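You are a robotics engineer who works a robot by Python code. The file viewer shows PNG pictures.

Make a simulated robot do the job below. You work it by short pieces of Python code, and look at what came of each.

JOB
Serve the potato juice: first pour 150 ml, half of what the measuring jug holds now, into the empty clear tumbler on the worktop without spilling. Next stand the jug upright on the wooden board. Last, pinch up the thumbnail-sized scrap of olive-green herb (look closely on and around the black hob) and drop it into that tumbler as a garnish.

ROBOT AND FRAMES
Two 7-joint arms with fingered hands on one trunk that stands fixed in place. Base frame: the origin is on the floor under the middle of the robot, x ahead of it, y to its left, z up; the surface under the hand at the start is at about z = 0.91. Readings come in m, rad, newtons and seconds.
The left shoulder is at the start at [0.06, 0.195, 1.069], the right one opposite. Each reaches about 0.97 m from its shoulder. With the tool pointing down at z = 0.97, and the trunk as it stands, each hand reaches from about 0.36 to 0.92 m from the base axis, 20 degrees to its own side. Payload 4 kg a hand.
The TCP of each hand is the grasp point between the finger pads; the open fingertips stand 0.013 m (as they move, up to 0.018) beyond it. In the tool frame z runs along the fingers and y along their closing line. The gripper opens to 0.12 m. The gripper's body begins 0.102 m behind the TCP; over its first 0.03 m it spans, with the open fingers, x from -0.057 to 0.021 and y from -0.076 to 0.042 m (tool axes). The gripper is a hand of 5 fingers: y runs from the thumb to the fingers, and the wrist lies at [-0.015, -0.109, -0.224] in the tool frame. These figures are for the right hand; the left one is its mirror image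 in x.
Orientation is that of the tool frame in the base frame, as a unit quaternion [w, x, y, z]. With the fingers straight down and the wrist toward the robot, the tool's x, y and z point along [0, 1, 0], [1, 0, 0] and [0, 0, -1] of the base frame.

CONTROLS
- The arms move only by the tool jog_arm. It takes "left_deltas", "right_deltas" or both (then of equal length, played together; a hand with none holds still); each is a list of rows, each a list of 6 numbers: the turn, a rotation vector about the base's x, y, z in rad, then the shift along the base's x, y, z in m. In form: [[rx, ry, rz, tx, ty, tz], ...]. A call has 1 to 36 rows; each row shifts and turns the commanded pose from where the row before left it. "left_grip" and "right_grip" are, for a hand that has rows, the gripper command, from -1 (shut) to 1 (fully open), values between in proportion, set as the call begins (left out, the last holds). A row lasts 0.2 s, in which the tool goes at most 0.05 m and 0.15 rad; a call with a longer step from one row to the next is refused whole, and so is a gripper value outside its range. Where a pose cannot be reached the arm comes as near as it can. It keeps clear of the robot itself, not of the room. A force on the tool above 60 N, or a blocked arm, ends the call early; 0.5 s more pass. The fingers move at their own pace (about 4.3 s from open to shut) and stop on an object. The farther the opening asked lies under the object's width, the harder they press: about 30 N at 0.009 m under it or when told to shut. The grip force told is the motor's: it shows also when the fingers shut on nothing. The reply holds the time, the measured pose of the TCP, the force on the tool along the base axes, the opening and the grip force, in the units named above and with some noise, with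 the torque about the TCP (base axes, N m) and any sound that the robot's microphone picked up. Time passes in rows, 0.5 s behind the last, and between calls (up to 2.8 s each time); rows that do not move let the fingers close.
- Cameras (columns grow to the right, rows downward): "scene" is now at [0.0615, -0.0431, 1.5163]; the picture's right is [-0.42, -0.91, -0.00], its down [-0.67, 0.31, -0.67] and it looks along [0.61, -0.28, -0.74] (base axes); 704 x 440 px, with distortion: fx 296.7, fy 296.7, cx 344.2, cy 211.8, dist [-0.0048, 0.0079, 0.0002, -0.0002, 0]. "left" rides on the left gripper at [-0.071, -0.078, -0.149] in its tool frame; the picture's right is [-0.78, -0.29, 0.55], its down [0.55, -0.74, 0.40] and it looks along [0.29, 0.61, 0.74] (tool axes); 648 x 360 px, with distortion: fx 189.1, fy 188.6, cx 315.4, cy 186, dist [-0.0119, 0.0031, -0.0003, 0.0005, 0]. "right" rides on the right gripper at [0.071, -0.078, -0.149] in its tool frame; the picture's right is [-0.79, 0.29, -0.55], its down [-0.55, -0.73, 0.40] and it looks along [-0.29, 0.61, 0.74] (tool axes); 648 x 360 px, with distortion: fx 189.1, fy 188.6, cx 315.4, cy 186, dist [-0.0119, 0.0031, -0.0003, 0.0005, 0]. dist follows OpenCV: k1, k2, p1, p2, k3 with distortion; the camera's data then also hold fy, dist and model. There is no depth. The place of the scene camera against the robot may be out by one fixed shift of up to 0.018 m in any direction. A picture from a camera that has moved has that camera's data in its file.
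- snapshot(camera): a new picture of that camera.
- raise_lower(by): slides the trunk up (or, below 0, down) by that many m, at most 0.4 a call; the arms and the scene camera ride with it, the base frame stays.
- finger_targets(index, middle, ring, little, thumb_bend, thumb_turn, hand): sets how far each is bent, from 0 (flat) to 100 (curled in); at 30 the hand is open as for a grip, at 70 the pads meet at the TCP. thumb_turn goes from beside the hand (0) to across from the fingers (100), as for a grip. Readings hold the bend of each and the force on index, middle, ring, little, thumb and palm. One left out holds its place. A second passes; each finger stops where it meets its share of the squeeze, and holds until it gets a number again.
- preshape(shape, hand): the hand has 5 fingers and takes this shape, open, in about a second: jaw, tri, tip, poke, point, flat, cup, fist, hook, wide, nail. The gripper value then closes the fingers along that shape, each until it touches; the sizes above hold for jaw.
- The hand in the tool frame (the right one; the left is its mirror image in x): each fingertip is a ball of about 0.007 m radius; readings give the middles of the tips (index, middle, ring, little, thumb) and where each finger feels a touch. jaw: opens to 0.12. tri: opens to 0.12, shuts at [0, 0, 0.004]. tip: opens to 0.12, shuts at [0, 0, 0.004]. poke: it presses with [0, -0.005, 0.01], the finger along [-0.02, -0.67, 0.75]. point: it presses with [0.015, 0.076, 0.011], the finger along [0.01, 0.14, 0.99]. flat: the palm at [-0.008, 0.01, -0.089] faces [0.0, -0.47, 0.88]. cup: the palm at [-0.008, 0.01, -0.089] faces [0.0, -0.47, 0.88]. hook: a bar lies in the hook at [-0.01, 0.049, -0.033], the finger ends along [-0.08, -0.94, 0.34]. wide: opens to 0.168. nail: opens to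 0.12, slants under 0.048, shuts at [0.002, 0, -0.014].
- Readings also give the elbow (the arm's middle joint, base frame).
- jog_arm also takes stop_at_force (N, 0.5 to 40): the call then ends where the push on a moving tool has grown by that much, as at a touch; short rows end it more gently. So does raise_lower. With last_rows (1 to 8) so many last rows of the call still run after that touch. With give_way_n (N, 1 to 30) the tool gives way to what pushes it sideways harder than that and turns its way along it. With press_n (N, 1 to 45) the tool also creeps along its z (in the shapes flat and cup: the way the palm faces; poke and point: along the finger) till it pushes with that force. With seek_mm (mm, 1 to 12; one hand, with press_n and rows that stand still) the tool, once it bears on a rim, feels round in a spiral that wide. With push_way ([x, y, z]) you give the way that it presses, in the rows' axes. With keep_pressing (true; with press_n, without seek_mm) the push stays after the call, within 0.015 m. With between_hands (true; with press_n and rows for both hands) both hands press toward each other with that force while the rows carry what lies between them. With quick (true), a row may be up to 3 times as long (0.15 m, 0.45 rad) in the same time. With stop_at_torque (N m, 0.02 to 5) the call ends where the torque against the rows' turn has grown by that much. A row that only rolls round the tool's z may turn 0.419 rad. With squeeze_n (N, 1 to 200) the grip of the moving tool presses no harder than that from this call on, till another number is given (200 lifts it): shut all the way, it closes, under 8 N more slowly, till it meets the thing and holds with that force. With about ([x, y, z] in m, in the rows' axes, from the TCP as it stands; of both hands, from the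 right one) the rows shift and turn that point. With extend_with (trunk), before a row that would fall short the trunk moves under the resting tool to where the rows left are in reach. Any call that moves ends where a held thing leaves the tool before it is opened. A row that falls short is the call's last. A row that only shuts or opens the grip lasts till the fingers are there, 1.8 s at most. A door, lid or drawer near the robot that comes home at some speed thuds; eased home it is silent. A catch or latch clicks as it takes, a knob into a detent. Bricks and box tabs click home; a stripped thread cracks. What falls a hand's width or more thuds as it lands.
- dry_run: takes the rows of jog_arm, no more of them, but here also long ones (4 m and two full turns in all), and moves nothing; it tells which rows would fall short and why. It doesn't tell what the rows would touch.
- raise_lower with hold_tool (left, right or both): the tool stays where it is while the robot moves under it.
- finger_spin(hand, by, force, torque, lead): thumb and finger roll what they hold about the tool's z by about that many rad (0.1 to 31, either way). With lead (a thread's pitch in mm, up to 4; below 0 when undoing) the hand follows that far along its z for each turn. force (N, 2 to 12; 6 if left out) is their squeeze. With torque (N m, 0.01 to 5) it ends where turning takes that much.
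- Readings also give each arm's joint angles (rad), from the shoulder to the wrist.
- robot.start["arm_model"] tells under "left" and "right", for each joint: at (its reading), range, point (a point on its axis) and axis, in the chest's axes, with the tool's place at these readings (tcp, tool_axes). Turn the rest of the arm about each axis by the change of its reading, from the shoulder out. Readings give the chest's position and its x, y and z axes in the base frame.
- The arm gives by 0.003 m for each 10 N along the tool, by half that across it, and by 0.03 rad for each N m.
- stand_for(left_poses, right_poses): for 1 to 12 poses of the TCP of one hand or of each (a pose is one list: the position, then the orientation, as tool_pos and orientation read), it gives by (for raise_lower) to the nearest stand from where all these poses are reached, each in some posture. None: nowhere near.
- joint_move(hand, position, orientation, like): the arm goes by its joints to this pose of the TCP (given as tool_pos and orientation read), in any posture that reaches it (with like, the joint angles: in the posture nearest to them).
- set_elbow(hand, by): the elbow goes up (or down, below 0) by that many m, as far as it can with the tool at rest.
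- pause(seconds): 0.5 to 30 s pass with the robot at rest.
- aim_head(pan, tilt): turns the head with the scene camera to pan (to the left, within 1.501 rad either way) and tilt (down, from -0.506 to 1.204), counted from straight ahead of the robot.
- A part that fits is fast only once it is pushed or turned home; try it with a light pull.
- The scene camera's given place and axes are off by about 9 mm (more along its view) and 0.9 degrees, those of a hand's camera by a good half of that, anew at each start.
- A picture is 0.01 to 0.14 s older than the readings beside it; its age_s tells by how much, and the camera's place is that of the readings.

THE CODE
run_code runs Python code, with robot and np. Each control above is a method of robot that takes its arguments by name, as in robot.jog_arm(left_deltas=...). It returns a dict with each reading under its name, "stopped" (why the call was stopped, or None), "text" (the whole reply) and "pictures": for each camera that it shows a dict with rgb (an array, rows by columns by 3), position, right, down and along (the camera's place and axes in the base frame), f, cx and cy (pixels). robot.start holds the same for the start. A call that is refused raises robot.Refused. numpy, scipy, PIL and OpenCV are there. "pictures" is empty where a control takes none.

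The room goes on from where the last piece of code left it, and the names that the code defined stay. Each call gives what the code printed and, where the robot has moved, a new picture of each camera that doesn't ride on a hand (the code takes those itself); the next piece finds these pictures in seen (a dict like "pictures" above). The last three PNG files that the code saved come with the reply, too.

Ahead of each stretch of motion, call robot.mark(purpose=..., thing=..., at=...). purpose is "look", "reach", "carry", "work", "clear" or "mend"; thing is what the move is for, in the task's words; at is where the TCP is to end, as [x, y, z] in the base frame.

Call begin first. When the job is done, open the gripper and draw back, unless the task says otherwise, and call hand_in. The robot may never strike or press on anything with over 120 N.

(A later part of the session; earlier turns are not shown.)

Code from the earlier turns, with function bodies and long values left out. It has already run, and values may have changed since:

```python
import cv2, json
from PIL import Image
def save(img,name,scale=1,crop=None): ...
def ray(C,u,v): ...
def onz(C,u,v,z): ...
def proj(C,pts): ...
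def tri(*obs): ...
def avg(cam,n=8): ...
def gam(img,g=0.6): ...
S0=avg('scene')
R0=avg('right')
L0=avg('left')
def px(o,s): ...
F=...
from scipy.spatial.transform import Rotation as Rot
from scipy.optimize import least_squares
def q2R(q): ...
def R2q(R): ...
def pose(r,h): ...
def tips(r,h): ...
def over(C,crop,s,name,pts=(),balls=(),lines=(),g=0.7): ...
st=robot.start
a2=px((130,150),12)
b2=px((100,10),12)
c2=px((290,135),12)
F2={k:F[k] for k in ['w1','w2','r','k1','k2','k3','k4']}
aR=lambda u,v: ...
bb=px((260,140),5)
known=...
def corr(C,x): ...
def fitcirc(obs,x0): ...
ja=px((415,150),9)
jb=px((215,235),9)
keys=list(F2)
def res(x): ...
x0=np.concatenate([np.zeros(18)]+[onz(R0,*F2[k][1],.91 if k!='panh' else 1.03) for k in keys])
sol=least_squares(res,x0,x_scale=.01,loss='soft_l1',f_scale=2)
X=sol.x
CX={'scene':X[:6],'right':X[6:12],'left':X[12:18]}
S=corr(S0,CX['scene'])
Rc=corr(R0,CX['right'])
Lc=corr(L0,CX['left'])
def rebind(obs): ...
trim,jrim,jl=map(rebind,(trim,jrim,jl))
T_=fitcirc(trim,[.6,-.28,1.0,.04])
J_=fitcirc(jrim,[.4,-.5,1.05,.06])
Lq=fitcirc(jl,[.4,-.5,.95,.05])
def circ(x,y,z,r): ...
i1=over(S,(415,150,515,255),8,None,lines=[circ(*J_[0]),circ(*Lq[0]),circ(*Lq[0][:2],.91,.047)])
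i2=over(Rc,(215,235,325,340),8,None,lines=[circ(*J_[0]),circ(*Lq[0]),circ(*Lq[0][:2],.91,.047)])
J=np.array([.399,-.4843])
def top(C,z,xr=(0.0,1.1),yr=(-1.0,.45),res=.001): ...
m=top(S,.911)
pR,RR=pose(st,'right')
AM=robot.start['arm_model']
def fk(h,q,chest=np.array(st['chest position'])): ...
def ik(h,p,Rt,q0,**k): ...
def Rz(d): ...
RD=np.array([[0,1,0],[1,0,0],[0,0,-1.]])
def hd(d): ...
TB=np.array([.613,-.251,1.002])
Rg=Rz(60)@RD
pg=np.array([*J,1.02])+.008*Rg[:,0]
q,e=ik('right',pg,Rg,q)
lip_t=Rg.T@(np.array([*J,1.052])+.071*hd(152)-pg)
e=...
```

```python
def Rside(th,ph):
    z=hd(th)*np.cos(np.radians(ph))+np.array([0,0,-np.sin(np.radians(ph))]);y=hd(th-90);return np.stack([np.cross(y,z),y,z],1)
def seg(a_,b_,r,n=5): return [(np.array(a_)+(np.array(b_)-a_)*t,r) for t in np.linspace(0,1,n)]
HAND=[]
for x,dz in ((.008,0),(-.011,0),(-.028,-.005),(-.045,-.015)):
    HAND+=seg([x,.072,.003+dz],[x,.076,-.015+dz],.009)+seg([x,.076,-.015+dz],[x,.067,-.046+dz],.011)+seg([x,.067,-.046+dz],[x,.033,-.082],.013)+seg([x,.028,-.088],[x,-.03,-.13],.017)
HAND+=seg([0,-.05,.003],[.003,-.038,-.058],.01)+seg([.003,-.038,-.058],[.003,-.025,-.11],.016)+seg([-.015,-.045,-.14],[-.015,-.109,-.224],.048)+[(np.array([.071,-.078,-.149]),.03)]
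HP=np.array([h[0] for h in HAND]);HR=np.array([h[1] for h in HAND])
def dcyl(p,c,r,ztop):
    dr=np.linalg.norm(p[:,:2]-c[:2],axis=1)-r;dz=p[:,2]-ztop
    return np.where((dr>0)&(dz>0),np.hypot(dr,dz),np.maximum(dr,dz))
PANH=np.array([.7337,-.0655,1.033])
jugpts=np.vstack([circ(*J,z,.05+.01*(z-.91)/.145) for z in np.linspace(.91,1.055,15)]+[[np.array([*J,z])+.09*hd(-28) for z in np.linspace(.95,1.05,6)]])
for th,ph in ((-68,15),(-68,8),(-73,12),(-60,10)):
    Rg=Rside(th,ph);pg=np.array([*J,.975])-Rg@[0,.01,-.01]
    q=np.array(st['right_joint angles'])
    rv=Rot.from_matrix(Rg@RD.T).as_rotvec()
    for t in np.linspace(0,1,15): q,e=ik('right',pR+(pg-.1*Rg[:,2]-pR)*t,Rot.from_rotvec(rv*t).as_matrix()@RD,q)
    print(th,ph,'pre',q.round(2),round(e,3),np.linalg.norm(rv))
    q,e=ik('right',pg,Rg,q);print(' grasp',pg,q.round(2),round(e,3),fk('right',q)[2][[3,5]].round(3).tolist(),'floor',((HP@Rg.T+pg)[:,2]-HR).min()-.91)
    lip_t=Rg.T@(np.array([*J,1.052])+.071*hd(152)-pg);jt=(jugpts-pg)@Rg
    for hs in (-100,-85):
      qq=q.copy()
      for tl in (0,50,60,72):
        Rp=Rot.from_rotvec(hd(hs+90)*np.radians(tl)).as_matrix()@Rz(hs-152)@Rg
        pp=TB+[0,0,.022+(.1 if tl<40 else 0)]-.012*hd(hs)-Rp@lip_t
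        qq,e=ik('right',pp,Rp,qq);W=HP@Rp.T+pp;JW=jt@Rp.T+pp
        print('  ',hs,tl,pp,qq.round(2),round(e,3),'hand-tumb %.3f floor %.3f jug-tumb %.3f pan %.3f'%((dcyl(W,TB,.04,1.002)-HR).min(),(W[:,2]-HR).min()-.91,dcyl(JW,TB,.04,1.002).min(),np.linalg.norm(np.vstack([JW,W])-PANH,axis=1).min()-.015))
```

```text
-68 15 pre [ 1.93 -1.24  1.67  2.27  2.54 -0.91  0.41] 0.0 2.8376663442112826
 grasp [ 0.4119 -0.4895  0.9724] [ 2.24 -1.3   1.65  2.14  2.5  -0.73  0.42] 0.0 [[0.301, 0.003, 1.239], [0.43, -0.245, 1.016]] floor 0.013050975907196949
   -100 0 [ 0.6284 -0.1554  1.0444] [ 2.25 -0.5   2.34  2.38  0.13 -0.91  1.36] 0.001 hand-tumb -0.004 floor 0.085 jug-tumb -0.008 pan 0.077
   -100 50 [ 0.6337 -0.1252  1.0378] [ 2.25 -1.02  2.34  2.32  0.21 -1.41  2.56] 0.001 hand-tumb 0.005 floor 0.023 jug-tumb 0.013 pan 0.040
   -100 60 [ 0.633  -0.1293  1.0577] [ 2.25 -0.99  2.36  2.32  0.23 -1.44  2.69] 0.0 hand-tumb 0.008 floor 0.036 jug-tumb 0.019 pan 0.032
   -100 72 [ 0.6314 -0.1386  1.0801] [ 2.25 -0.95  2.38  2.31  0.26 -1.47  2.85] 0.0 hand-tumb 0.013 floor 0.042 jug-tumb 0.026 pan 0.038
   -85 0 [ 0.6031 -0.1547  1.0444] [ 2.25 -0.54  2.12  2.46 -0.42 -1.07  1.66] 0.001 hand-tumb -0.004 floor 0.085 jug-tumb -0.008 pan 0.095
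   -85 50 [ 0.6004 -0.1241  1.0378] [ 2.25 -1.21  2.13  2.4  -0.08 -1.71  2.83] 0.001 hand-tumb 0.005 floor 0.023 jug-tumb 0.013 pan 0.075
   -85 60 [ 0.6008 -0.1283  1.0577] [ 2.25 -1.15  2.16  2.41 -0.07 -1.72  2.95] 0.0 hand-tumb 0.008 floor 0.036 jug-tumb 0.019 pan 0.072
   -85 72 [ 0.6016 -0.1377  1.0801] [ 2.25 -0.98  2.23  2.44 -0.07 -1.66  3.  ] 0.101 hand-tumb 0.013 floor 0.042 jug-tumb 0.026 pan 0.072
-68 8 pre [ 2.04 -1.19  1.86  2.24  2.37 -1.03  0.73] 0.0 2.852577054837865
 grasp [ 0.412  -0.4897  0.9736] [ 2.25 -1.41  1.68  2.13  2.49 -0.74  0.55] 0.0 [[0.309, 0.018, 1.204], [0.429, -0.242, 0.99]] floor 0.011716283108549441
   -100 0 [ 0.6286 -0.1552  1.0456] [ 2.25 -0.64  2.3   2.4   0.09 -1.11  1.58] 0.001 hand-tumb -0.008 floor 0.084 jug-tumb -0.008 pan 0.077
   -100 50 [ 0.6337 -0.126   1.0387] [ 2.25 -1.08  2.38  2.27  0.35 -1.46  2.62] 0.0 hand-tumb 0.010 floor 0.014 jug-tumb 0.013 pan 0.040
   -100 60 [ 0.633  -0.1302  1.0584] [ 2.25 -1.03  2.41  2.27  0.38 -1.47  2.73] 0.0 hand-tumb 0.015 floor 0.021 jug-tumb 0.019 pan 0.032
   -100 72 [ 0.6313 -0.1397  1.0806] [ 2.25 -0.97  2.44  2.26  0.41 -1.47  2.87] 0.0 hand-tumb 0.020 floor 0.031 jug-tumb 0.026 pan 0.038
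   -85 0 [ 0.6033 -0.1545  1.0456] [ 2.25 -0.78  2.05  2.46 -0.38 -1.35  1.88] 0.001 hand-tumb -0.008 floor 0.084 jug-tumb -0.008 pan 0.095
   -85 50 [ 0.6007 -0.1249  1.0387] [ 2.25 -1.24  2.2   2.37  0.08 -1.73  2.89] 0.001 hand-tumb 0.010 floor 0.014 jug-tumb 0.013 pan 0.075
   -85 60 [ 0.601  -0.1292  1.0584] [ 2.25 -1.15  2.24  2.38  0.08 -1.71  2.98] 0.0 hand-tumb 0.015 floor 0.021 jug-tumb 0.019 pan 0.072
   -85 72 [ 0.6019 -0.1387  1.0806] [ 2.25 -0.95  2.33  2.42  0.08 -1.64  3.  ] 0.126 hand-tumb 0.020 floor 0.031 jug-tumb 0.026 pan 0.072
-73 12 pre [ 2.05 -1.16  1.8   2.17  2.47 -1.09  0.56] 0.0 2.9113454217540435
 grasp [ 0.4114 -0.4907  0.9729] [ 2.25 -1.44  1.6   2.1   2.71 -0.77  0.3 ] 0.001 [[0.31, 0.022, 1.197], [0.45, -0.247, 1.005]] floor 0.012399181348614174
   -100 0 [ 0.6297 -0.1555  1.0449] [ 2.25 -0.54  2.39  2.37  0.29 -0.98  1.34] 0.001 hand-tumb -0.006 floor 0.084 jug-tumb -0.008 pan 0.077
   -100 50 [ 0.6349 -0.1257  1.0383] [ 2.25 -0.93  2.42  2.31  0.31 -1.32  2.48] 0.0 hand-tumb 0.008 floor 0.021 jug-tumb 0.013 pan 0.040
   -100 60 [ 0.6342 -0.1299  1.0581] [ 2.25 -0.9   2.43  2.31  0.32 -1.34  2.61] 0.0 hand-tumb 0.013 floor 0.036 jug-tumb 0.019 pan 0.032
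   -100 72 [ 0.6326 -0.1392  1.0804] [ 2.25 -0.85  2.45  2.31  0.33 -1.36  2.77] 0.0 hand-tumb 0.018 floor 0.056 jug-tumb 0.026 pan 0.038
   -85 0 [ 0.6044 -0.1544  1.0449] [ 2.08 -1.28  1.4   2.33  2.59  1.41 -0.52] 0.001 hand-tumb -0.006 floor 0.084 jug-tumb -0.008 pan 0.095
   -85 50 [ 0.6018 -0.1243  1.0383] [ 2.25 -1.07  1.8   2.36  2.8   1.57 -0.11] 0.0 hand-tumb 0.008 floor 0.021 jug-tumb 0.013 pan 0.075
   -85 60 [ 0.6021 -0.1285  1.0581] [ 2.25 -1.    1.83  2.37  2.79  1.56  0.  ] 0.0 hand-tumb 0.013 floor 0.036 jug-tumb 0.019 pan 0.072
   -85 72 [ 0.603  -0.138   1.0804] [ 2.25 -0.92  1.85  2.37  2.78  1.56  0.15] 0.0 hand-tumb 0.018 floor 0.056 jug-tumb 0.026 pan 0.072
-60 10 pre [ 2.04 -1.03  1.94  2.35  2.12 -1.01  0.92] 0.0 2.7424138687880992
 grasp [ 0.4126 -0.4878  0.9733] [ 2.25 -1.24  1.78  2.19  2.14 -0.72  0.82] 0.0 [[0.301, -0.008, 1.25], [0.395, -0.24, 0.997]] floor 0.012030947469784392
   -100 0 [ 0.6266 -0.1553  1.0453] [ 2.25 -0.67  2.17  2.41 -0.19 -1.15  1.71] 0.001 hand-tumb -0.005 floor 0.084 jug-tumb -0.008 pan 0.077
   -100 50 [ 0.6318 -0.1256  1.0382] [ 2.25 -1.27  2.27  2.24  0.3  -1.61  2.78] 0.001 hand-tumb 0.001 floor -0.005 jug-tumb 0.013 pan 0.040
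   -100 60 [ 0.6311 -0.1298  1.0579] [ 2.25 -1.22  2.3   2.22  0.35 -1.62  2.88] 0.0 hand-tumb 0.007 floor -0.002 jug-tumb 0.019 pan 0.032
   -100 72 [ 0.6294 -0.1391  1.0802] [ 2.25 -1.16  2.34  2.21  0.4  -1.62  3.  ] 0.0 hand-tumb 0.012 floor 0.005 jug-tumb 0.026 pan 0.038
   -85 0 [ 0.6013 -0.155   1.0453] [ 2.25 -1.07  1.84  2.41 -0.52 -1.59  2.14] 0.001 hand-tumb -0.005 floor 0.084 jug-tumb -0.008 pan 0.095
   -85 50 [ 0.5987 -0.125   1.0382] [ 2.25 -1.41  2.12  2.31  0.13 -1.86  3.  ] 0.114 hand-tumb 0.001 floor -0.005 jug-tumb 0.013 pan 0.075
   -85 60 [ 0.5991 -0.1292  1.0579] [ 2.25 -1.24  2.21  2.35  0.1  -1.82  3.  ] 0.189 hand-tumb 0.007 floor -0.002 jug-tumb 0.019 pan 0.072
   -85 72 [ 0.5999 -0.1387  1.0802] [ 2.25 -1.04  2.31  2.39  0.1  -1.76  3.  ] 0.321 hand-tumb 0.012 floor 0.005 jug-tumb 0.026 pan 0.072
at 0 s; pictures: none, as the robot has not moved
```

```python
def rows_from(p0,R0_,poses):
    rows=[]
    for p,Rm in poses:
        rows.append([*Rot.from_matrix(Rm@R0_.T).as_rotvec(),*(np.array(p)-p0)]);p0=np.array(p);R0_=Rm
    return [[float(v) for v in r] for r in rows]
def seq(th,ph,hs):
    Rg=Rside(th,ph);pg=np.array([*J,.975])-Rg@[0,.01,-.01]
    lip_t=Rg.T@(np.array([*J,1.052])+.071*hd(152)-pg)
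    rv=Rot.from_matrix(Rg@RD.T).as_rotvec()
    P_=[(pR+(pg-.1*Rg[:,2]-pR)*t,Rot.from_rotvec(rv*t).as_matrix()@RD) for t in (.25,.5,.75,1)]+[(pg,Rg),(pg+[0,0,.08],Rg)]
    P_.append((np.array([.47,-.27,1.08]),Rz((hs-152+360)/2)@Rg))
    for tl in (20,50,60,72,30):
        Rp=Rot.from_rotvec(hd(hs+90)*np.radians(tl)).as_matrix()@Rz(hs-152)@Rg
        P_.append((TB+[0,0,.022+(.1 if tl<40 else 0)]-.012*hd(hs)-Rp@lip_t,Rp))
    P_.append((np.array([.71,-.47,1.0]),Rside(10,ph)))
    return P_
for args in ((-68,12,-100),(-68,12,-120),(-73,20,-100)):
    r=robot.dry_run(right_deltas=rows_from(pR,RR,seq(*args)));print(args,r['text'])
print(r.keys())
rng=np.random.default_rng(0);rg=np.array(AM['right']['range'])
P_=seq(-68,12,-100)
for i in (4,10):
    sols=[]
    for k in range(40):
        q,e=ik('right',*P_[i],rng.uniform(rg[:,0],rg[:,1]))
        if e<.01: sols.append(q)
    sols.sort(key=lambda q:fk('right',q)[2][3][1])
    print(i)
    for q in sols: print(q.round(2),fk('right',q)[2][3].round(2),'margin %.2f'%np.minimum(q-rg[:,0],rg[:,1]-q).min())
```

```text
(-68, 12, -100) right hand would fall short: row 3, 4, 5, 6 (row 3: joint 2, 4 at its end (1 is at the shoulder); short by 0.07 m and 0.646 rad; another posture of the arm reaches the last pose; with extend_with the robot looks for a place from which the rows are in reach)
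right fingertips at the last pose, as now bent (base frame): [[0.726, -0.534, 1.006], [0.723, -0.535, 0.989], [0.714, -0.538, 0.973], [0.694, -0.542, 0.962], [0.699, -0.403, 1.0]]
(-68, 12, -120) right hand would fall short: row 3, 4, 5, 6 (row 3: joint 2, 4 at its end (1 is at the shoulder); short by 0.07 m and 0.646 rad; another posture of the arm reaches the last pose; with extend_with the robot looks for a place from which the rows are in reach)
right fingertips at the last pose, as now bent (base frame): [[0.726, -0.534, 1.006], [0.723, -0.535, 0.989], [0.714, -0.538, 0.973], [0.694, -0.542, 0.962], [0.699, -0.403, 1.0]]
(-73, 20, -100) right hand would fall short: row 3, 4, 5, 6, 7, 8, 13 (row 3: joint 2, 4 at its end (1 is at the shoulder); short by 0.048 m and 0.471 rad; another posture of the arm reaches the last pose; with extend_with the robot looks for a place from which the rows are in reach)
right fingertips at the last pose, as now bent (base frame): [[0.727, -0.534, 1.005], [0.721, -0.535, 0.989], [0.711, -0.538, 0.975], [0.69, -0.543, 0.967], [0.699, -0.403, 1.0]]
dict_keys(['stopped', 'text', 'right hand would fall short', 'right fingertips at the last pose, as now bent (base frame)', 'pictures'])
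4
[ 0.63  0.59  0.49  2.43 -1.59  2.01 -1.78] [ 0.25 -0.4   1.29] margin 0.00
[ 0.63  0.59  0.49  2.43 -1.59  2.01 -1.78] [ 0.25 -0.4   1.29] margin 0.00
[ 0.63  0.59  0.49  2.43 -1.59  2.01 -1.78] [ 0.25 -0.4   1.29] margin 0.00
[ 0.6   0.63  0.5   2.05  1.41 -2.01  0.98] [ 0.26 -0.4   1.28] margin 0.00
[ 0.6   0.63  0.5   2.05  1.41 -2.01  0.98] [ 0.26 -0.4   1.28] margin 0.00
[ 0.6   0.63  0.5   2.05  1.41 -2.01  0.98] [ 0.26 -0.4   1.28] margin 0.00
[ 0.6   0.63  0.5   2.05  1.41 -2.01  0.98] [ 0.26 -0.4   1.28] margin 0.00
[ 0.58  0.62  0.47  2.05  1.42 -1.99  0.99] [ 0.26 -0.39  1.28] margin 0.01
[ 0.54  0.61  0.42  2.05  1.44 -1.97  0.99] [ 0.27 -0.39  1.29] margin 0.04
[ 0.27  0.57  0.1   2.05  1.54 -1.81  1.01] [ 0.28 -0.34  1.31] margin 0.20
[ 0.06  0.57 -0.14  2.05  1.61 -1.7   1.01] [ 0.28 -0.31  1.32] margin 0.31
[-0.07  0.54 -0.24  2.43 -1.45  1.64 -1.8 ] [ 0.27 -0.29  1.34] margin 0.13
[-0.2   0.57 -0.39  2.43 -1.43  1.56 -1.81] [ 0.28 -0.26  1.34] margin 0.13
[-0.66  0.82 -0.89  2.43 -1.27  1.19 -1.88] [ 0.29 -0.14  1.33] margin 0.14
[-0.79  0.97 -1.03  2.42 -1.16  1.02 -1.94] [ 0.3  -0.08  1.31] margin 0.15
[ 2.25 -1.31  1.69  2.13  2.45 -0.75  0.52] [0.31 0.   1.23] margin 0.00
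[ 2.25 -1.31  1.69  2.13  2.45 -0.75  0.52] [0.31 0.   1.23] margin 0.00
[ 2.25 -1.31  1.69  2.13  2.45 -0.75  0.52] [0.31 0.   1.23] margin 0.00
[ 2.19 -1.47  1.9   2.37 -0.65  0.63 -2.33] [0.29 0.05 1.18] margin 0.00
[-0.95  2.06 -1.51  2.17  0.45  0.65  2.97] [0.27 0.08 0.99] margin 0.00
[-0.95  2.06 -1.5   2.17  0.45  0.65  2.97] [0.27 0.08 0.99] margin 0.00
[-0.95  2.04 -1.49  2.17  0.42  0.64  3.  ] [0.27 0.08 1.  ] margin 0.00
[-0.95  2.04 -1.49  2.17  0.42  0.64  3.  ] [0.27 0.08 1.  ] margin 0.00
[-0.98  1.85 -1.75  2.31 -2.86 -0.56 -0.36] [0.28 0.08 1.07] margin 0.00
[-0.98  2.06 -1.81  2.37 -2.49 -0.63 -0.68] [0.27 0.08 1.  ] margin 0.00
10
[-2.01 -1.47 -1.67  2.39 -0.2  -1.18  0.95] [ 0.25 -0.49  1.  ] margin 0.00
[ 1.09  1.41  1.07  2.25  2.57  1.19 -1.8 ] [ 0.25 -0.49  1.01] margin 0.29
[ 1.04  1.28  1.    2.25  2.6   1.24 -1.68] [ 0.26 -0.49  1.05] margin 0.27
[ 1.1   1.43  1.08  2.25  2.57  1.18 -1.83] [ 0.25 -0.49  1.  ] margin 0.29
[ 1.12  1.51  1.12  2.24  2.56  1.15 -1.91] [ 0.24 -0.48  0.97] margin 0.30
[ 0.98  1.13  1.29  2.38 -0.17 -1.32  1.31] [ 0.27 -0.48  1.11] margin 0.18
[ 0.97  1.1   1.26  2.38 -0.17 -1.33  1.34] [ 0.27 -0.47  1.13] margin 0.18
[ 0.76  0.87  1.03  2.37 -0.11 -1.42  1.62] [ 0.29 -0.43  1.21] margin 0.19
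[ 1.24  2.06  1.7   2.37 -0.11 -0.95  0.3 ] [ 0.2  -0.41  0.82] margin 0.00
[ 0.59  0.77  0.46  2.28  2.77  1.44 -1.07] [ 0.29 -0.4   1.24] margin 0.09
[ 0.42  0.69  0.28  2.29  2.82  1.47 -0.94] [ 0.3  -0.37  1.27] margin 0.05
[ 0.23  0.65  0.07  2.3   2.86  1.49 -0.82] [ 0.3  -0.33  1.29] margin 0.00
[ 0.23  0.65  0.07  2.3   2.86  1.49 -0.81] [ 0.3  -0.33  1.29] margin 0.00
[ 0.23  0.65  0.07  2.3   2.86  1.49 -0.81] [ 0.3  -0.33  1.29] margin 0.00
[ 0.22  0.65  0.06  2.3   2.86  1.49 -0.81] [ 0.3  -0.33  1.29] margin 0.00
[ 0.22  0.65  0.06  2.3   2.86  1.49 -0.81] [ 0.3  -0.33  1.29] margin 0.00
[ 0.22  0.65  0.06  2.3   2.86  1.49 -0.81] [ 0.3  -0.33  1.29] margin 0.00
[ 0.25  0.65  0.49  2.35  0.01 -1.5   2.02] [ 0.3  -0.33  1.3 ] margin 0.22
[ 0.2   0.64  0.43  2.35  0.03 -1.5   2.05] [ 0.3  -0.31  1.31] margin 0.22
[ 0.07  0.62  0.3   2.34  0.05 -1.51  2.13] [ 0.3  -0.29  1.32] margin 0.22
[-0.98  1.08 -0.84  2.28  0.37 -1.44  2.99] [ 0.26 -0.01  1.29] margin 0.01
[ 2.15 -1.09  2.29  2.28  0.38 -1.44  3.  ] [ 0.26 -0.    1.29] margin 0.00
[-1.12  1.35 -1.03  2.26  0.47 -1.36 -3.  ] [0.24 0.07 1.22] margin 0.00
[ 1.98 -1.47  2.05  2.26  0.5  -1.32 -2.89] [0.23 0.09 1.19] margin 0.00
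[-1.25  1.91 -1.28  2.24  0.58 -1.15 -2.46] [0.2  0.13 1.05] margin 0.15
at 0 s; pictures: scene
```

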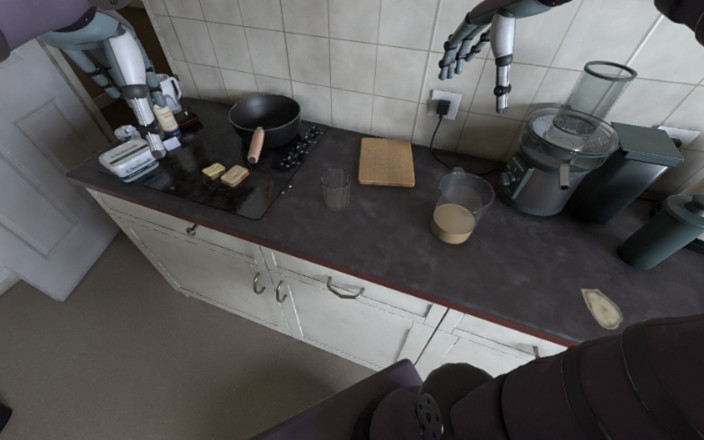

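```python
TH,PH=-68,12
Rg=Rside(TH,PH);pg=np.array([*J,.975])-Rg@[0,.01,-.01]
qB,e=ik('right',pg,Rg,np.array([0.06,0.57,-0.14,2.05,1.61,-1.7,1.01]));print(pg,qB,e)
q0=np.array(st['right_joint angles'])
for back,up in ((.09,.04),(.08,.09),(.07,.14)):
    ppre=pg-back*Rg[:,2]+[0,0,up]
    qp,e=ik('right',ppre,Rg,np.array([-.2,.55,-.4,2.1,1.7,-1.65,1.0]));print('pre',ppre,qp.round(2),e,fk('right',qp)[2][3])
    for t in np.linspace(0,1,11):
        p,Rm,pts=fk('right',q0+(qp-q0)*t);W=HP@Rm.T+p
        d=(ppre-pR)/np.linalg.norm(ppre-pR)
        print('  ',p.round(3),'off %.3f jug %.3f tumb %.3f'%(np.linalg.norm(np.cross(p-pR,d)),(dcyl(W,J,.075,1.056)-HR).min(),(dcyl(W,TB,.04,1.002)-HR).min()),pts[5].round(2))
P_=seq(TH,PH,-100);q=qB
for (p0,R0_),(p1,R1_) in zip(P_[4:],P_[5:]):
    for t in np.linspace(.2,1,5): q,e=ik('right',p0+(p1-p0)*t,Rot.from_rotvec(Rot.from_matrix(R1_@R0_.T).as_rotvec()*t).as_matrix()@R0_,q)
    print(p1.round(3),q.round(2),round(e,3),fk('right',q)[2][3].round(2))
```

```text
[ 0.4119 -0.4896  0.9729] [ 0.0589  0.5745 -0.1399  2.0506  1.6058 -1.7001  1.006 ] 8.183949596913571e-07
pre [ 0.379  -0.408   1.0316] [-0.33  0.45 -0.31  2.19  1.82 -1.76  0.99] 3.9344382831261776e-05 [ 0.2404 -0.2524  1.369 ]
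   [ 0.412 -0.416  1.295] off 0.001 jug 0.226 tumb 0.324 [ 0.3  -0.43  1.52]
   [ 0.5   -0.363  1.275] off 0.103 jug 0.207 tumb 0.287 [ 0.35 -0.43  1.46]
   [ 0.571 -0.32   1.266] off 0.187 jug 0.233 tumb 0.246 [ 0.39 -0.41  1.41]
   [ 0.628 -0.298  1.256] off 0.248 jug 0.226 tumb 0.231 [ 0.42 -0.39  1.35]
   [ 0.669 -0.3    1.235] off 0.286 jug 0.192 tumb 0.217 [ 0.43 -0.36  1.3 ]
   [ 0.689 -0.321  1.195] off 0.301 jug 0.156 tumb 0.176 [ 0.44 -0.32  1.25]
   [ 0.68  -0.353  1.14 ] off 0.291 jug 0.121 tumb 0.126 [ 0.45 -0.29  1.2 ]
   [ 0.638 -0.385  1.081] off 0.252 jug 0.080 tumb 0.095 [ 0.44 -0.25  1.16]
   [ 0.566 -0.41   1.035] off 0.185 jug 0.013 tumb 0.085 [ 0.43 -0.22  1.12]
   [ 0.473 -0.42   1.016] off 0.096 jug -0.057 tumb 0.118 [ 0.41 -0.19  1.09]
   [ 0.379 -0.408  1.032] off 0.000 jug 0.011 tumb 0.153 [ 0.4  -0.16  1.06]
pre [ 0.3826 -0.4171  1.0796] [-0.36  0.31 -0.31  2.17  1.78 -1.84  0.85] 7.585573061847201e-05 [ 0.1991 -0.2694  1.3866]
   [ 0.412 -0.416  1.295] off 0.001 jug 0.226 tumb 0.324 [ 0.3  -0.43  1.52]
   [ 0.498 -0.365  1.283] off 0.099 jug 0.212 tumb 0.297 [ 0.34 -0.43  1.47]
   [ 0.568 -0.325  1.283] off 0.179 jug 0.241 tumb 0.261 [ 0.38 -0.41  1.42]
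   [ 0.622 -0.307  1.284] off 0.235 jug 0.245 tumb 0.254 [ 0.4  -0.39  1.37]
   [ 0.661 -0.312  1.273] off 0.268 jug 0.215 tumb 0.250 [ 0.42 -0.36  1.32]
   [ 0.679 -0.337  1.245] off 0.281 jug 0.181 tumb 0.224 [ 0.43 -0.33  1.27]
   [ 0.671 -0.371  1.198] off 0.273 jug 0.144 tumb 0.180 [ 0.44 -0.3   1.23]
   [ 0.632 -0.404  1.144] off 0.238 jug 0.081 tumb 0.144 [ 0.43 -0.26  1.2 ]
   [ 0.564 -0.426  1.097] off 0.177 jug 0.001 tumb 0.128 [ 0.43 -0.23  1.16]
   [ 0.475 -0.432  1.073] off 0.094 jug -0.045 tumb 0.141 [ 0.41 -0.2   1.14]
   [ 0.383 -0.417  1.08 ] off 0.000 jug 0.012 tumb 0.166 [ 0.4  -0.17  1.11]
pre [ 0.3863 -0.4261  1.1275] [-0.38  0.2  -0.29  2.13  1.73 -1.91  0.7 ] 0.00011863427716948012 [ 0.1618 -0.2848  1.3965]
   [ 0.412 -0.416  1.295] off 0.001 jug 0.226 tumb 0.324 [ 0.3  -0.43  1.52]
   [ 0.497 -0.368  1.291] off 0.096 jug 0.218 tumb 0.307 [ 0.34 -0.42  1.47]
   [ 0.565 -0.331  1.301] off 0.170 jug 0.250 tumb 0.277 [ 0.37 -0.41  1.43]
   [ 0.617 -0.316  1.312] off 0.220 jug 0.266 tumb 0.279 [ 0.39 -0.39  1.39]
   [ 0.652 -0.324  1.313] off 0.249 jug 0.240 tumb 0.284 [ 0.41 -0.37  1.34]
   [ 0.668 -0.352  1.295] off 0.259 jug 0.209 tumb 0.267 [ 0.42 -0.34  1.3 ]
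   [ 0.66  -0.387  1.258] off 0.252 jug 0.176 tumb 0.229 [ 0.43 -0.3   1.27]
   [ 0.624 -0.421  1.208] off 0.222 jug 0.115 tumb 0.194 [ 0.43 -0.27  1.24]
   [ 0.561 -0.442  1.161] off 0.168 jug 0.044 tumb 0.173 [ 0.42 -0.24  1.21]
   [ 0.477 -0.445  1.13 ] off 0.091 jug 0.014 tumb 0.174 [ 0.41 -0.21  1.18]
   [ 0.386 -0.426  1.127] off 0.000 jug 0.031 tumb 0.189 [ 0.4  -0.18  1.16]
[ 0.412 -0.49   1.053] [ 0.    0.36 -0.12  2.07  1.6  -1.77  0.81] 0.0 [ 0.22 -0.31  1.36]
[ 0.47 -0.27  1.08] [-0.31  0.19  0.17  2.49  1.33 -1.61  0.76] 0.0 [ 0.16 -0.28  1.4 ]
[ 0.632 -0.134  1.079] [-0.07  0.34  0.13  2.37  0.17 -1.05  1.32] 0.0 [ 0.21 -0.29  1.37]
[ 0.634 -0.126  1.038] [ 0.07  0.64  0.25  2.35  0.02 -1.43  1.79] 0.0 [ 0.3  -0.29  1.31]
[ 0.633 -0.13   1.058] [ 0.1   0.64  0.3   2.35  0.03 -1.47  1.93] 0.0 [ 0.3  -0.3   1.31]
[ 0.631 -0.139  1.08 ] [ 0.13  0.63  0.36  2.35  0.04 -1.51  2.09] 0.0 [ 0.3  -0.3   1.31]
[ 0.633 -0.128  1.098] [-0.01  0.35  0.22  2.37  0.17 -1.09  1.46] 0.0 [ 0.22 -0.3   1.37]
[ 0.71 -0.47  1.  ] [ 0.21  0.53 -0.15  1.91  0.23 -0.87  1.06] 0.0 [ 0.27 -0.34  1.32]
at 0 s; pictures: none, as the robot has not moved
```

```python
WIDE=np.vstack([HP,[[x,.098,z] for x in (.008,-.02,-.045) for z in (-.012,-.035)],[[0,-.091,-.012],[0,-.07,-.04]]]);WR=np.concatenate([HR,[.01]*8])
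ppre=pg-.105*Rg[:,2]+[0,0,.02]
qp,e=ik('right',ppre,Rg,np.array([-.3,.5,-.3,2.2,1.8,-1.7,1.0]));print(ppre,qp,e)
ts=np.linspace(0,1,25)
def qpath(c,ts=ts):
    c=c.reshape(3,7);return q0+np.outer(ts,qp-q0)+sum(np.outer(np.sin((k+1)*np.pi*ts),c[k]) for k in range(3))
def cost(c):
    Q=qpath(c);r=[(np.diff(Q,axis=0)*[2,2,2,2,1,1,1]).ravel()*1.0];Ps=[];pen=[]
    for t,q in zip(ts,Q):
        p,Rm,pts=fk('right',q);Ps.append(p);W=WIDE@Rm.T+p
        want=min(.07,.025+(1-t)*.2)
        pen+=[max(0,want-(dcyl(W,J,.07,1.056)-WR).min()),max(0,.08-(dcyl(W,TB,.04,1.002)-WR).min()),max(0,abs(q[5])-1.8)*.1,max(0,q[3]-2.4)*.1]
    return np.concatenate(r+[np.diff(Ps,axis=0).ravel()*5,np.array(pen)*40])
so=least_squares(cost,np.zeros(21),max_nfev=40);cp=so.x
path=[fk('right',q)[:2] for q in qpath(cp)]
q=q0.copy()
for (p,Rm),qd in zip(path,qpath(cp)):
    q,e=ik('right',p,Rm,q);W=WIDE@Rm.T+p
    print(p.round(3),qd.round(2),q.round(2),'jug %.3f'%(dcyl(W,J,.07,1.056)-WR).min())
path=[(p,Rot.from_matrix(Rm).as_matrix()) for p,Rm in path]
print(robot.dry_run(right_deltas=rows_from(pR,RR,path[1:]+seq(TH,PH,-100)[4:]))['text'])
```

```text
[ 0.3735 -0.3944  1.0148] [-0.3278  0.5061 -0.2916  2.1994  1.8609 -1.7519  1.0553] 1.7169211884360678e-05
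[ 0.412 -0.416  1.295] [ 0.28 -0.32  0.17  1.58 -0.17  1.19 -0.21] [ 0.28 -0.32  0.17  1.58 -0.17  1.19 -0.21] jug 0.226
[ 0.438 -0.401  1.284] [ 0.27 -0.32  0.13  1.63 -0.07  1.06 -0.16] [ 0.28 -0.32  0.14  1.62 -0.06  1.06 -0.16] jug 0.211
[ 0.462 -0.388  1.275] [ 0.26 -0.32  0.1   1.68  0.04  0.94 -0.11] [ 0.28 -0.32  0.1   1.67  0.04  0.94 -0.12] jug 0.201
[ 0.484 -0.377  1.269] [ 0.25 -0.32  0.06  1.73  0.14  0.81 -0.07] [ 0.27 -0.32  0.07  1.72  0.15  0.81 -0.07] jug 0.197
[ 0.505 -0.368  1.263] [ 0.24 -0.31  0.03  1.78  0.25  0.68 -0.02] [ 0.27 -0.31  0.05  1.78  0.26  0.69 -0.03] jug 0.197
[ 0.523 -0.361  1.256] [ 0.22 -0.31 -0.    1.84  0.35  0.55  0.03] [ 0.26 -0.3   0.03  1.83  0.37  0.56  0.01] jug 0.199
[ 0.541 -0.355  1.249] [ 0.2  -0.3  -0.02  1.89  0.45  0.42  0.07] [ 0.24 -0.29  0.01  1.88  0.49  0.43  0.04] jug 0.205
[ 0.557 -0.349  1.242] [ 0.17 -0.28 -0.04  1.94  0.56  0.29  0.12] [ 0.22 -0.28 -0.01  1.94  0.61  0.3   0.08] jug 0.186
[ 0.57  -0.344  1.233] [ 0.14 -0.27 -0.05  2.    0.68  0.16  0.17] [ 0.18 -0.26 -0.03  1.99  0.73  0.17  0.12] jug 0.167
[ 0.581 -0.338  1.225] [ 0.1  -0.25 -0.06  2.04  0.8   0.02  0.22] [ 0.11 -0.25 -0.06  2.04  0.84  0.03  0.18] jug 0.149
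[ 0.59  -0.333  1.217] [ 0.06 -0.23 -0.06  2.08  0.94 -0.12  0.28] [ 0.06 -0.23 -0.06  2.08  0.93 -0.12  0.28] jug 0.135
[ 0.594 -0.329  1.207] [ 0.01 -0.21 -0.06  2.11  1.08 -0.27  0.34] [ 0.05 -0.21 -0.02  2.11  1.07 -0.26  0.36] jug 0.124
[ 0.594 -0.325  1.195] [-0.04 -0.19 -0.05  2.13  1.22 -0.41  0.41] [ 0.03 -0.19  0.01  2.13  1.22 -0.4   0.43] jug 0.116
[ 0.588 -0.32   1.18 ] [-0.09 -0.16 -0.04  2.14  1.38 -0.56  0.49] [ 0.01 -0.16  0.05  2.14  1.38 -0.55  0.49] jug 0.108
[ 0.576 -0.315  1.163] [-0.14 -0.13 -0.03  2.15  1.53 -0.71  0.57] [-0.02 -0.14  0.08  2.15  1.53 -0.69  0.57] jug 0.098
[ 0.559 -0.308  1.142] [-0.19 -0.1  -0.03  2.15  1.67 -0.85  0.64] [-0.04 -0.1   0.11  2.15  1.68 -0.83  0.64] jug 0.077
[ 0.537 -0.302  1.12 ] [-0.24 -0.07 -0.03  2.14  1.79 -0.98  0.72] [-0.06 -0.07  0.14  2.14  1.8  -0.97  0.72] jug 0.069
[ 0.513 -0.297  1.098] [-0.27 -0.02 -0.03  2.14  1.9  -1.11  0.79] [-0.08 -0.02  0.16  2.14  1.9  -1.11  0.79] jug 0.071
[ 0.487 -0.296  1.077] [-0.31  0.03 -0.05  2.13  1.97 -1.23  0.86] [-0.09  0.03  0.17  2.13  1.97 -1.24  0.86] jug 0.070
[ 0.462 -0.301  1.059] [-0.33  0.09 -0.07  2.13  2.02 -1.34  0.91] [-0.1   0.1   0.17  2.13  2.01 -1.36  0.92] jug 0.070
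[ 0.438 -0.313  1.043] [-0.34  0.16 -0.1   2.13  2.04 -1.44  0.96] [-0.11  0.17  0.15  2.13  2.01 -1.47  0.97] jug 0.062
[ 0.418 -0.33   1.03 ] [-0.35  0.24 -0.14  2.14  2.02 -1.53  0.99] [-0.11  0.24  0.12  2.14  1.99 -1.58  1.02] jug 0.051
[ 0.4   -0.351  1.02 ] [-0.34  0.32 -0.19  2.16  1.98 -1.61  1.02] [-0.11  0.33  0.08  2.16  1.95 -1.68  1.05] jug 0.041
[ 0.385 -0.373  1.015] [-0.34  0.41 -0.24  2.18  1.93 -1.68  1.04] [-0.1   0.41  0.03  2.17  1.88 -1.77  1.07] jug 0.033
[ 0.373 -0.394  1.015] [-0.33  0.51 -0.29  2.2   1.86 -1.75  1.06] [-0.09  0.49 -0.03  2.2   1.81 -1.86  1.09] jug 0.028
every row is in reach
right fingertips at the last pose, as now bent (base frame): [[0.726, -0.534, 1.006], [0.723, -0.535, 0.989], [0.715, -0.537, 0.973], [0.694, -0.542, 0.962], [0.699, -0.403, 1.0]]
at 0 s; pictures: scene
```

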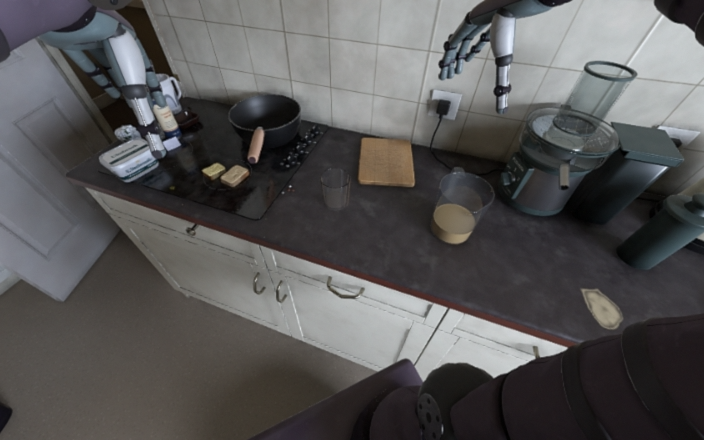

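```python
def resample(p0,R0_,poses,dm=.045,dr=.14,ease=True):
    ps=[np.array(p0)]+[np.array(p) for p,_ in poses];Rs=[R0_]+[r for _,r in poses]
    rv=[Rot.from_matrix(Rs[i+1]@Rs[i].T).as_rotvec() for i in range(len(poses))]
    Ls=np.array([max(np.linalg.norm(ps[i+1]-ps[i])/dm,np.linalg.norm(rv[i])/dr,1e-9) for i in range(len(poses))]);cum=np.concatenate([[0],np.cumsum(Ls)])
    n=1
    while True:
        w=np.ones(n)
        if ease: w=np.minimum(1,np.minimum(np.arange(1,n+1),np.arange(n,0,-1))/2.6)
        if w.sum()>=cum[-1]-1e-9: break
        n+=1
    out=[]
    for s in np.cumsum(w)/w.sum()*cum[-1]:
        i=min(np.searchsorted(cum,s,side='right')-1,len(poses)-1);t=(s-cum[i])/Ls[i]
        out.append((ps[i]+(ps[i+1]-ps[i])*t,Rot.from_rotvec(rv[i]*t).as_matrix()@Rs[i]))
    return out
CMD={'right':(pR.copy(),RR.copy()),'left':pose(st,'left')}
def show(r,h='right'):
    print('stopped:',r['stopped'],'t',r.get('time_s'))
    for k,v in r.items():
        if k not in('text','pictures','stopped','time_s','chest axes','head pan, tilt') and not k.startswith('left' if h=='right' else 'right'): print(' ',k,v)
def go(h,poses,still=0,**k):
    global last
    rows=rows_from(*CMD[h],poses)+[[0.]*6]*still
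    last=robot.jog_arm(**{h+'_deltas':rows},**k)
    if last['stopped']: CMD[h]=pose(last,h)
    elif poses: CMD[h]=(np.array(poses[-1][0]),poses[-1][1])
    return last
def cam(n,k=4): return corr(avg(n,k),CX[n])
path[-1]=(ppre,Rg)
pp_=resample(pR,RR,path[1:],dr=.145);print(len(pp_))
sq=seq(TH,PH,-100)
t_=robot.dry_run(right_deltas=rows_from(pR,RR,(pp_+[sq[4],sq[5],sq[6],sq[7],sq[10]])[:36]))['text'];print(t_)
if t_.startswith('every') and len(pp_)<=33:
    robot.mark(purpose='reach',thing='measuring jug',at=[float(v) for v in pg])
    r=robot.preshape(shape='wide',hand='right');show(r)
    r=go('right',pp_,still=3);show(r)
    R1=cam('right');S1=cam('scene')
    over(R1,(0,0,648,360),2.4,'a.png',balls=tips(r,'right'),lines=[circ(*J_[0]),circ(*Lq[0]),circ(*J,.911,.049)])
    over(S1,(280,100,600,330),4,'b.png',balls=tips(r,'right'),lines=[circ(*J_[0]),circ(*Lq[0])])
```

```text
32
every row is in reach
right fingertips at the last pose, as now bent (base frame): [[0.679, -0.18, 1.071], [0.677, -0.176, 1.054], [0.672, -0.177, 1.037], [0.658, -0.186, 1.021], [0.589, -0.083, 1.094]]
stopped: None t 0.9
  right_tool_pos [0.4125, -0.4158, 1.2937]
  right_orientation [-0.002, 0.707, 0.707, 0.0]
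  right_force [-0.1, 0.6, -0.6]
  right_wrist_torque [-0.01, -0.01, -0.02]
  right_width 0.1666
  right_grip_force 0.0
  right_shape wide
  right_bend [17.0, 19.0, 18.0, 7.0, 0.0, 100.0]
  right_finger forces [0.0, 0.0, 0.0, 0.1, 0.0, 0.0]
  right_fingertips [[0.0054, 0.0914, -0.0115], [-0.0105, 0.0899, -0.0126], [-0.028, 0.0901, -0.0168], [-0.0456, 0.0903, -0.0343], [-0.0002, -0.0898, -0.0154]]
  right_joint angles [0.283, -0.316, 0.171, 1.573, -0.171, 1.194, -0.213]
  right_elbow [-0.0127, -0.2893, 1.4051]
  trunk travel left (down, up) [-0.491, 0.099]
  chest position [0.0019, -0.0015, 1.0683]
stopped: None t 8.9
  right_tool_pos [0.37, -0.3927, 1.0161]
  right_orientation [0.349, 0.646, -0.435, 0.522]
  right_force [0.8, 0.8, 0.0]
  right_mean force [-0.08, -0.35, -0.07]
  right_wrist_torque [-0.01, 0.02, 0.0]
  right_width 0.1675
  right_grip_force 0.0
  right_shape wide
  right_bend [17.0, 19.0, 16.0, 4.0, 0.0, 97.0]
  right_finger forces [0.0, 0.0, 0.1, 0.1, 0.0, 0.0]
  right_fingertips [[0.0054, 0.0914, -0.0115], [-0.0112, 0.0911, -0.0121], [-0.0277, 0.0918, -0.0177], [-0.0459, 0.0912, -0.0361], [-0.0007, -0.0904, -0.0161]]
  right_joint angles [-0.054, 0.482, 0.021, 2.21, 1.805, -1.876, 1.096]
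  right_elbow [0.2568, -0.2872, 1.3481]
  right joints allow a turn about the tool's z of [2.094, -1.745]
  trunk travel left (down, up) [-0.491, 0.099]
  chest position [0.0017, 0.0, 1.0688]
at 9 s; pictures: scene, a.png, b.png
```

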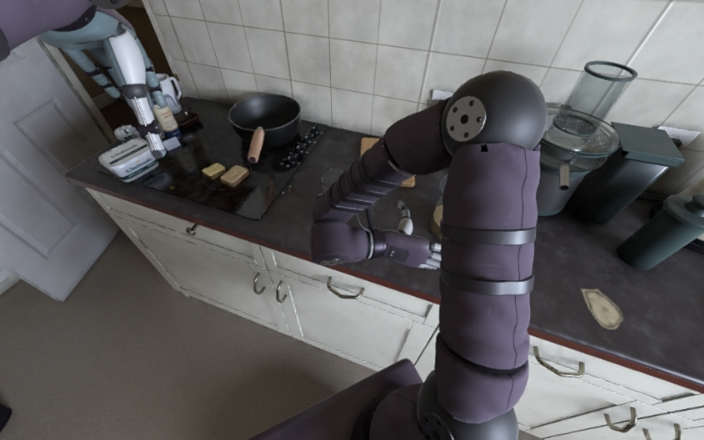

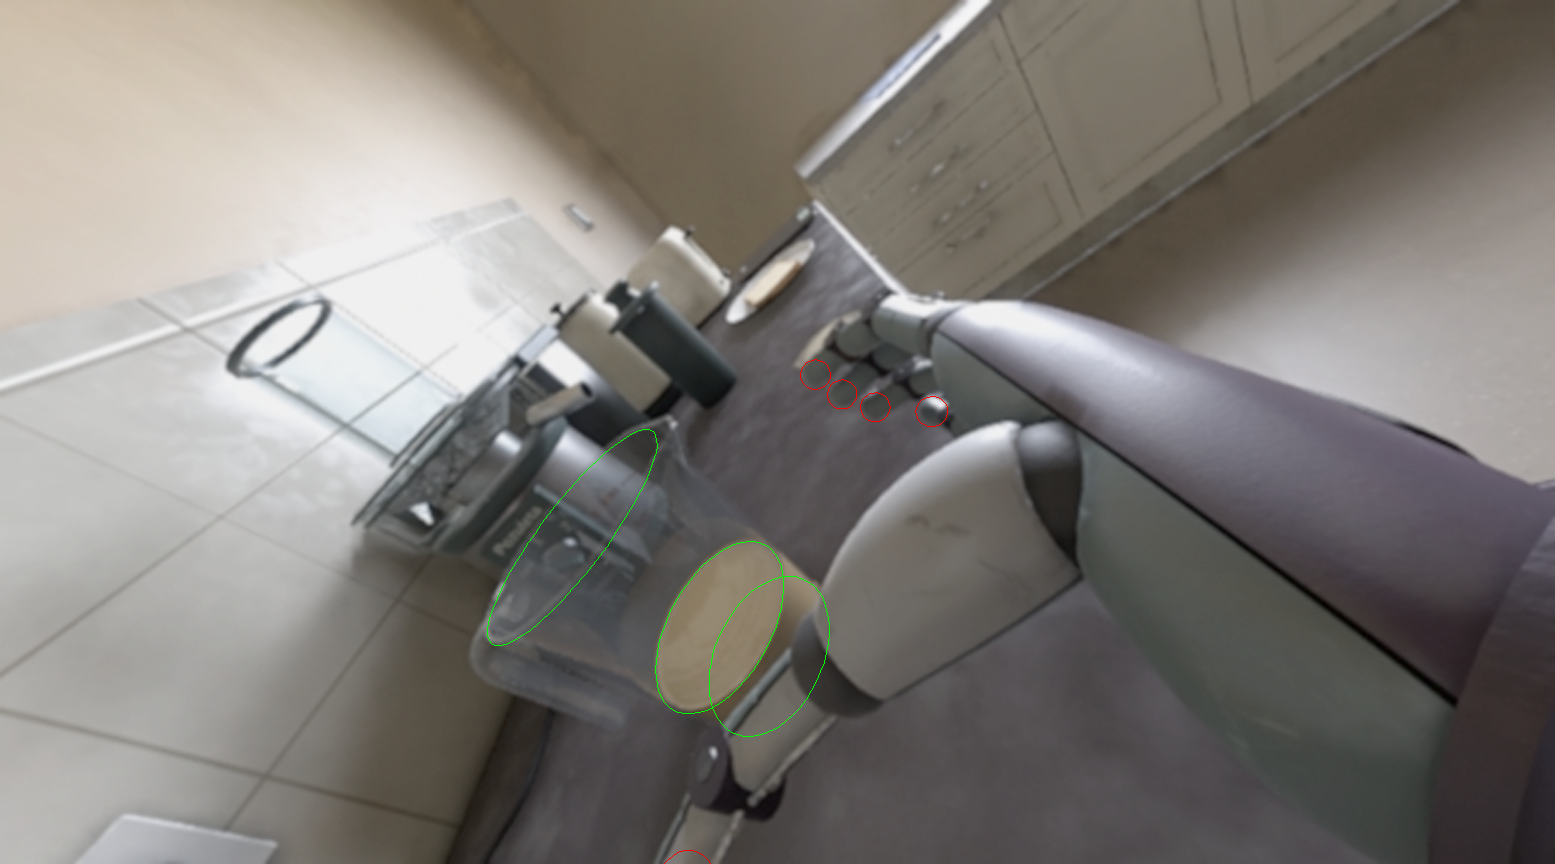

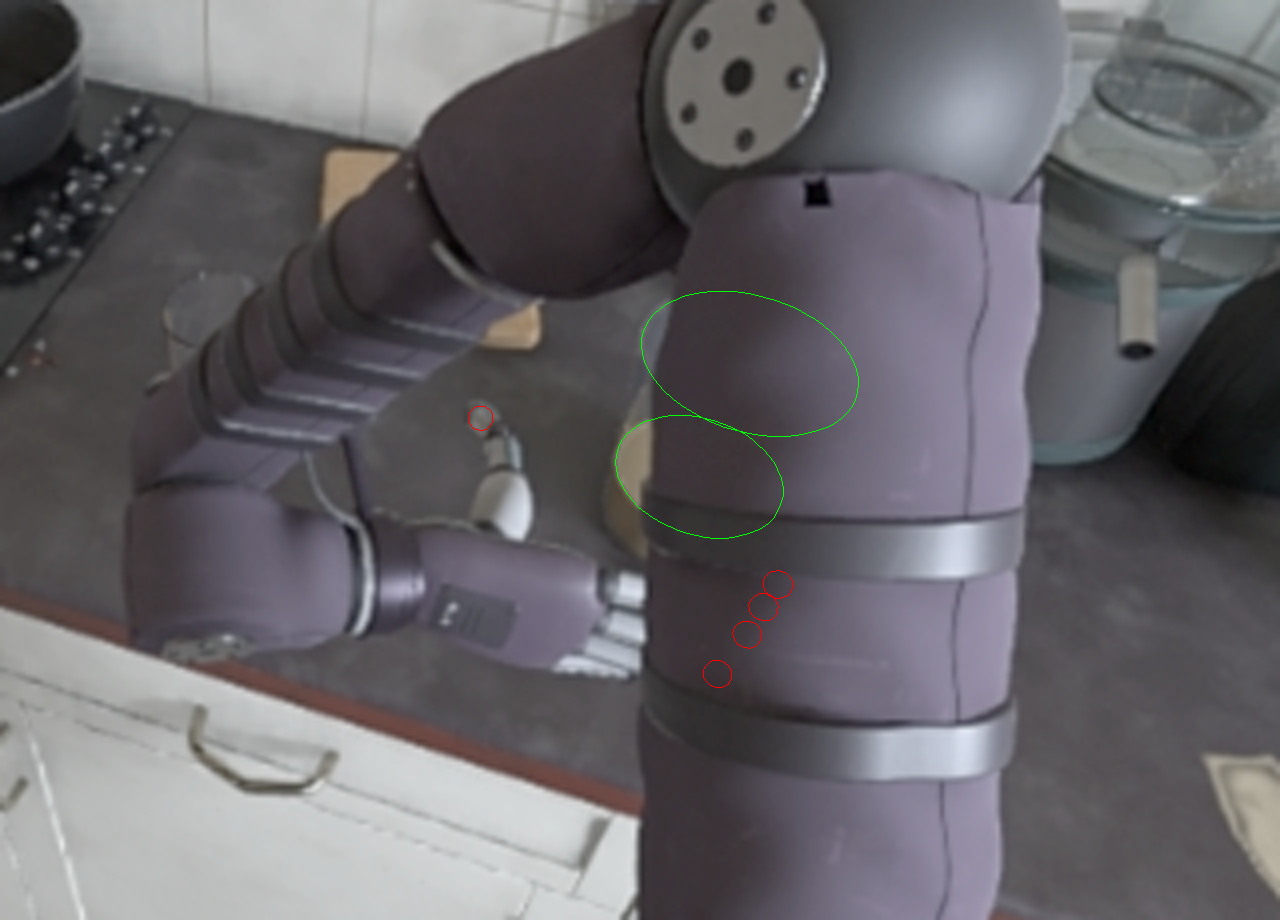

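```python
p,Rm=pose(last,'right');print(p-ppre,Rot.from_matrix(Rm@Rg.T).as_rotvec())
R1=cam('right',10)
over(R1,(185,160,355,320),8,'a.png',g=.8)
L1=cam('left');over(L1,(400,0,648,360),3,'b.png');
```

```text
[-0.0035  0.0017  0.0013] [ 0.0052 -0.0014  0.0042]
at 9 s; pictures: a.png, b.png
```

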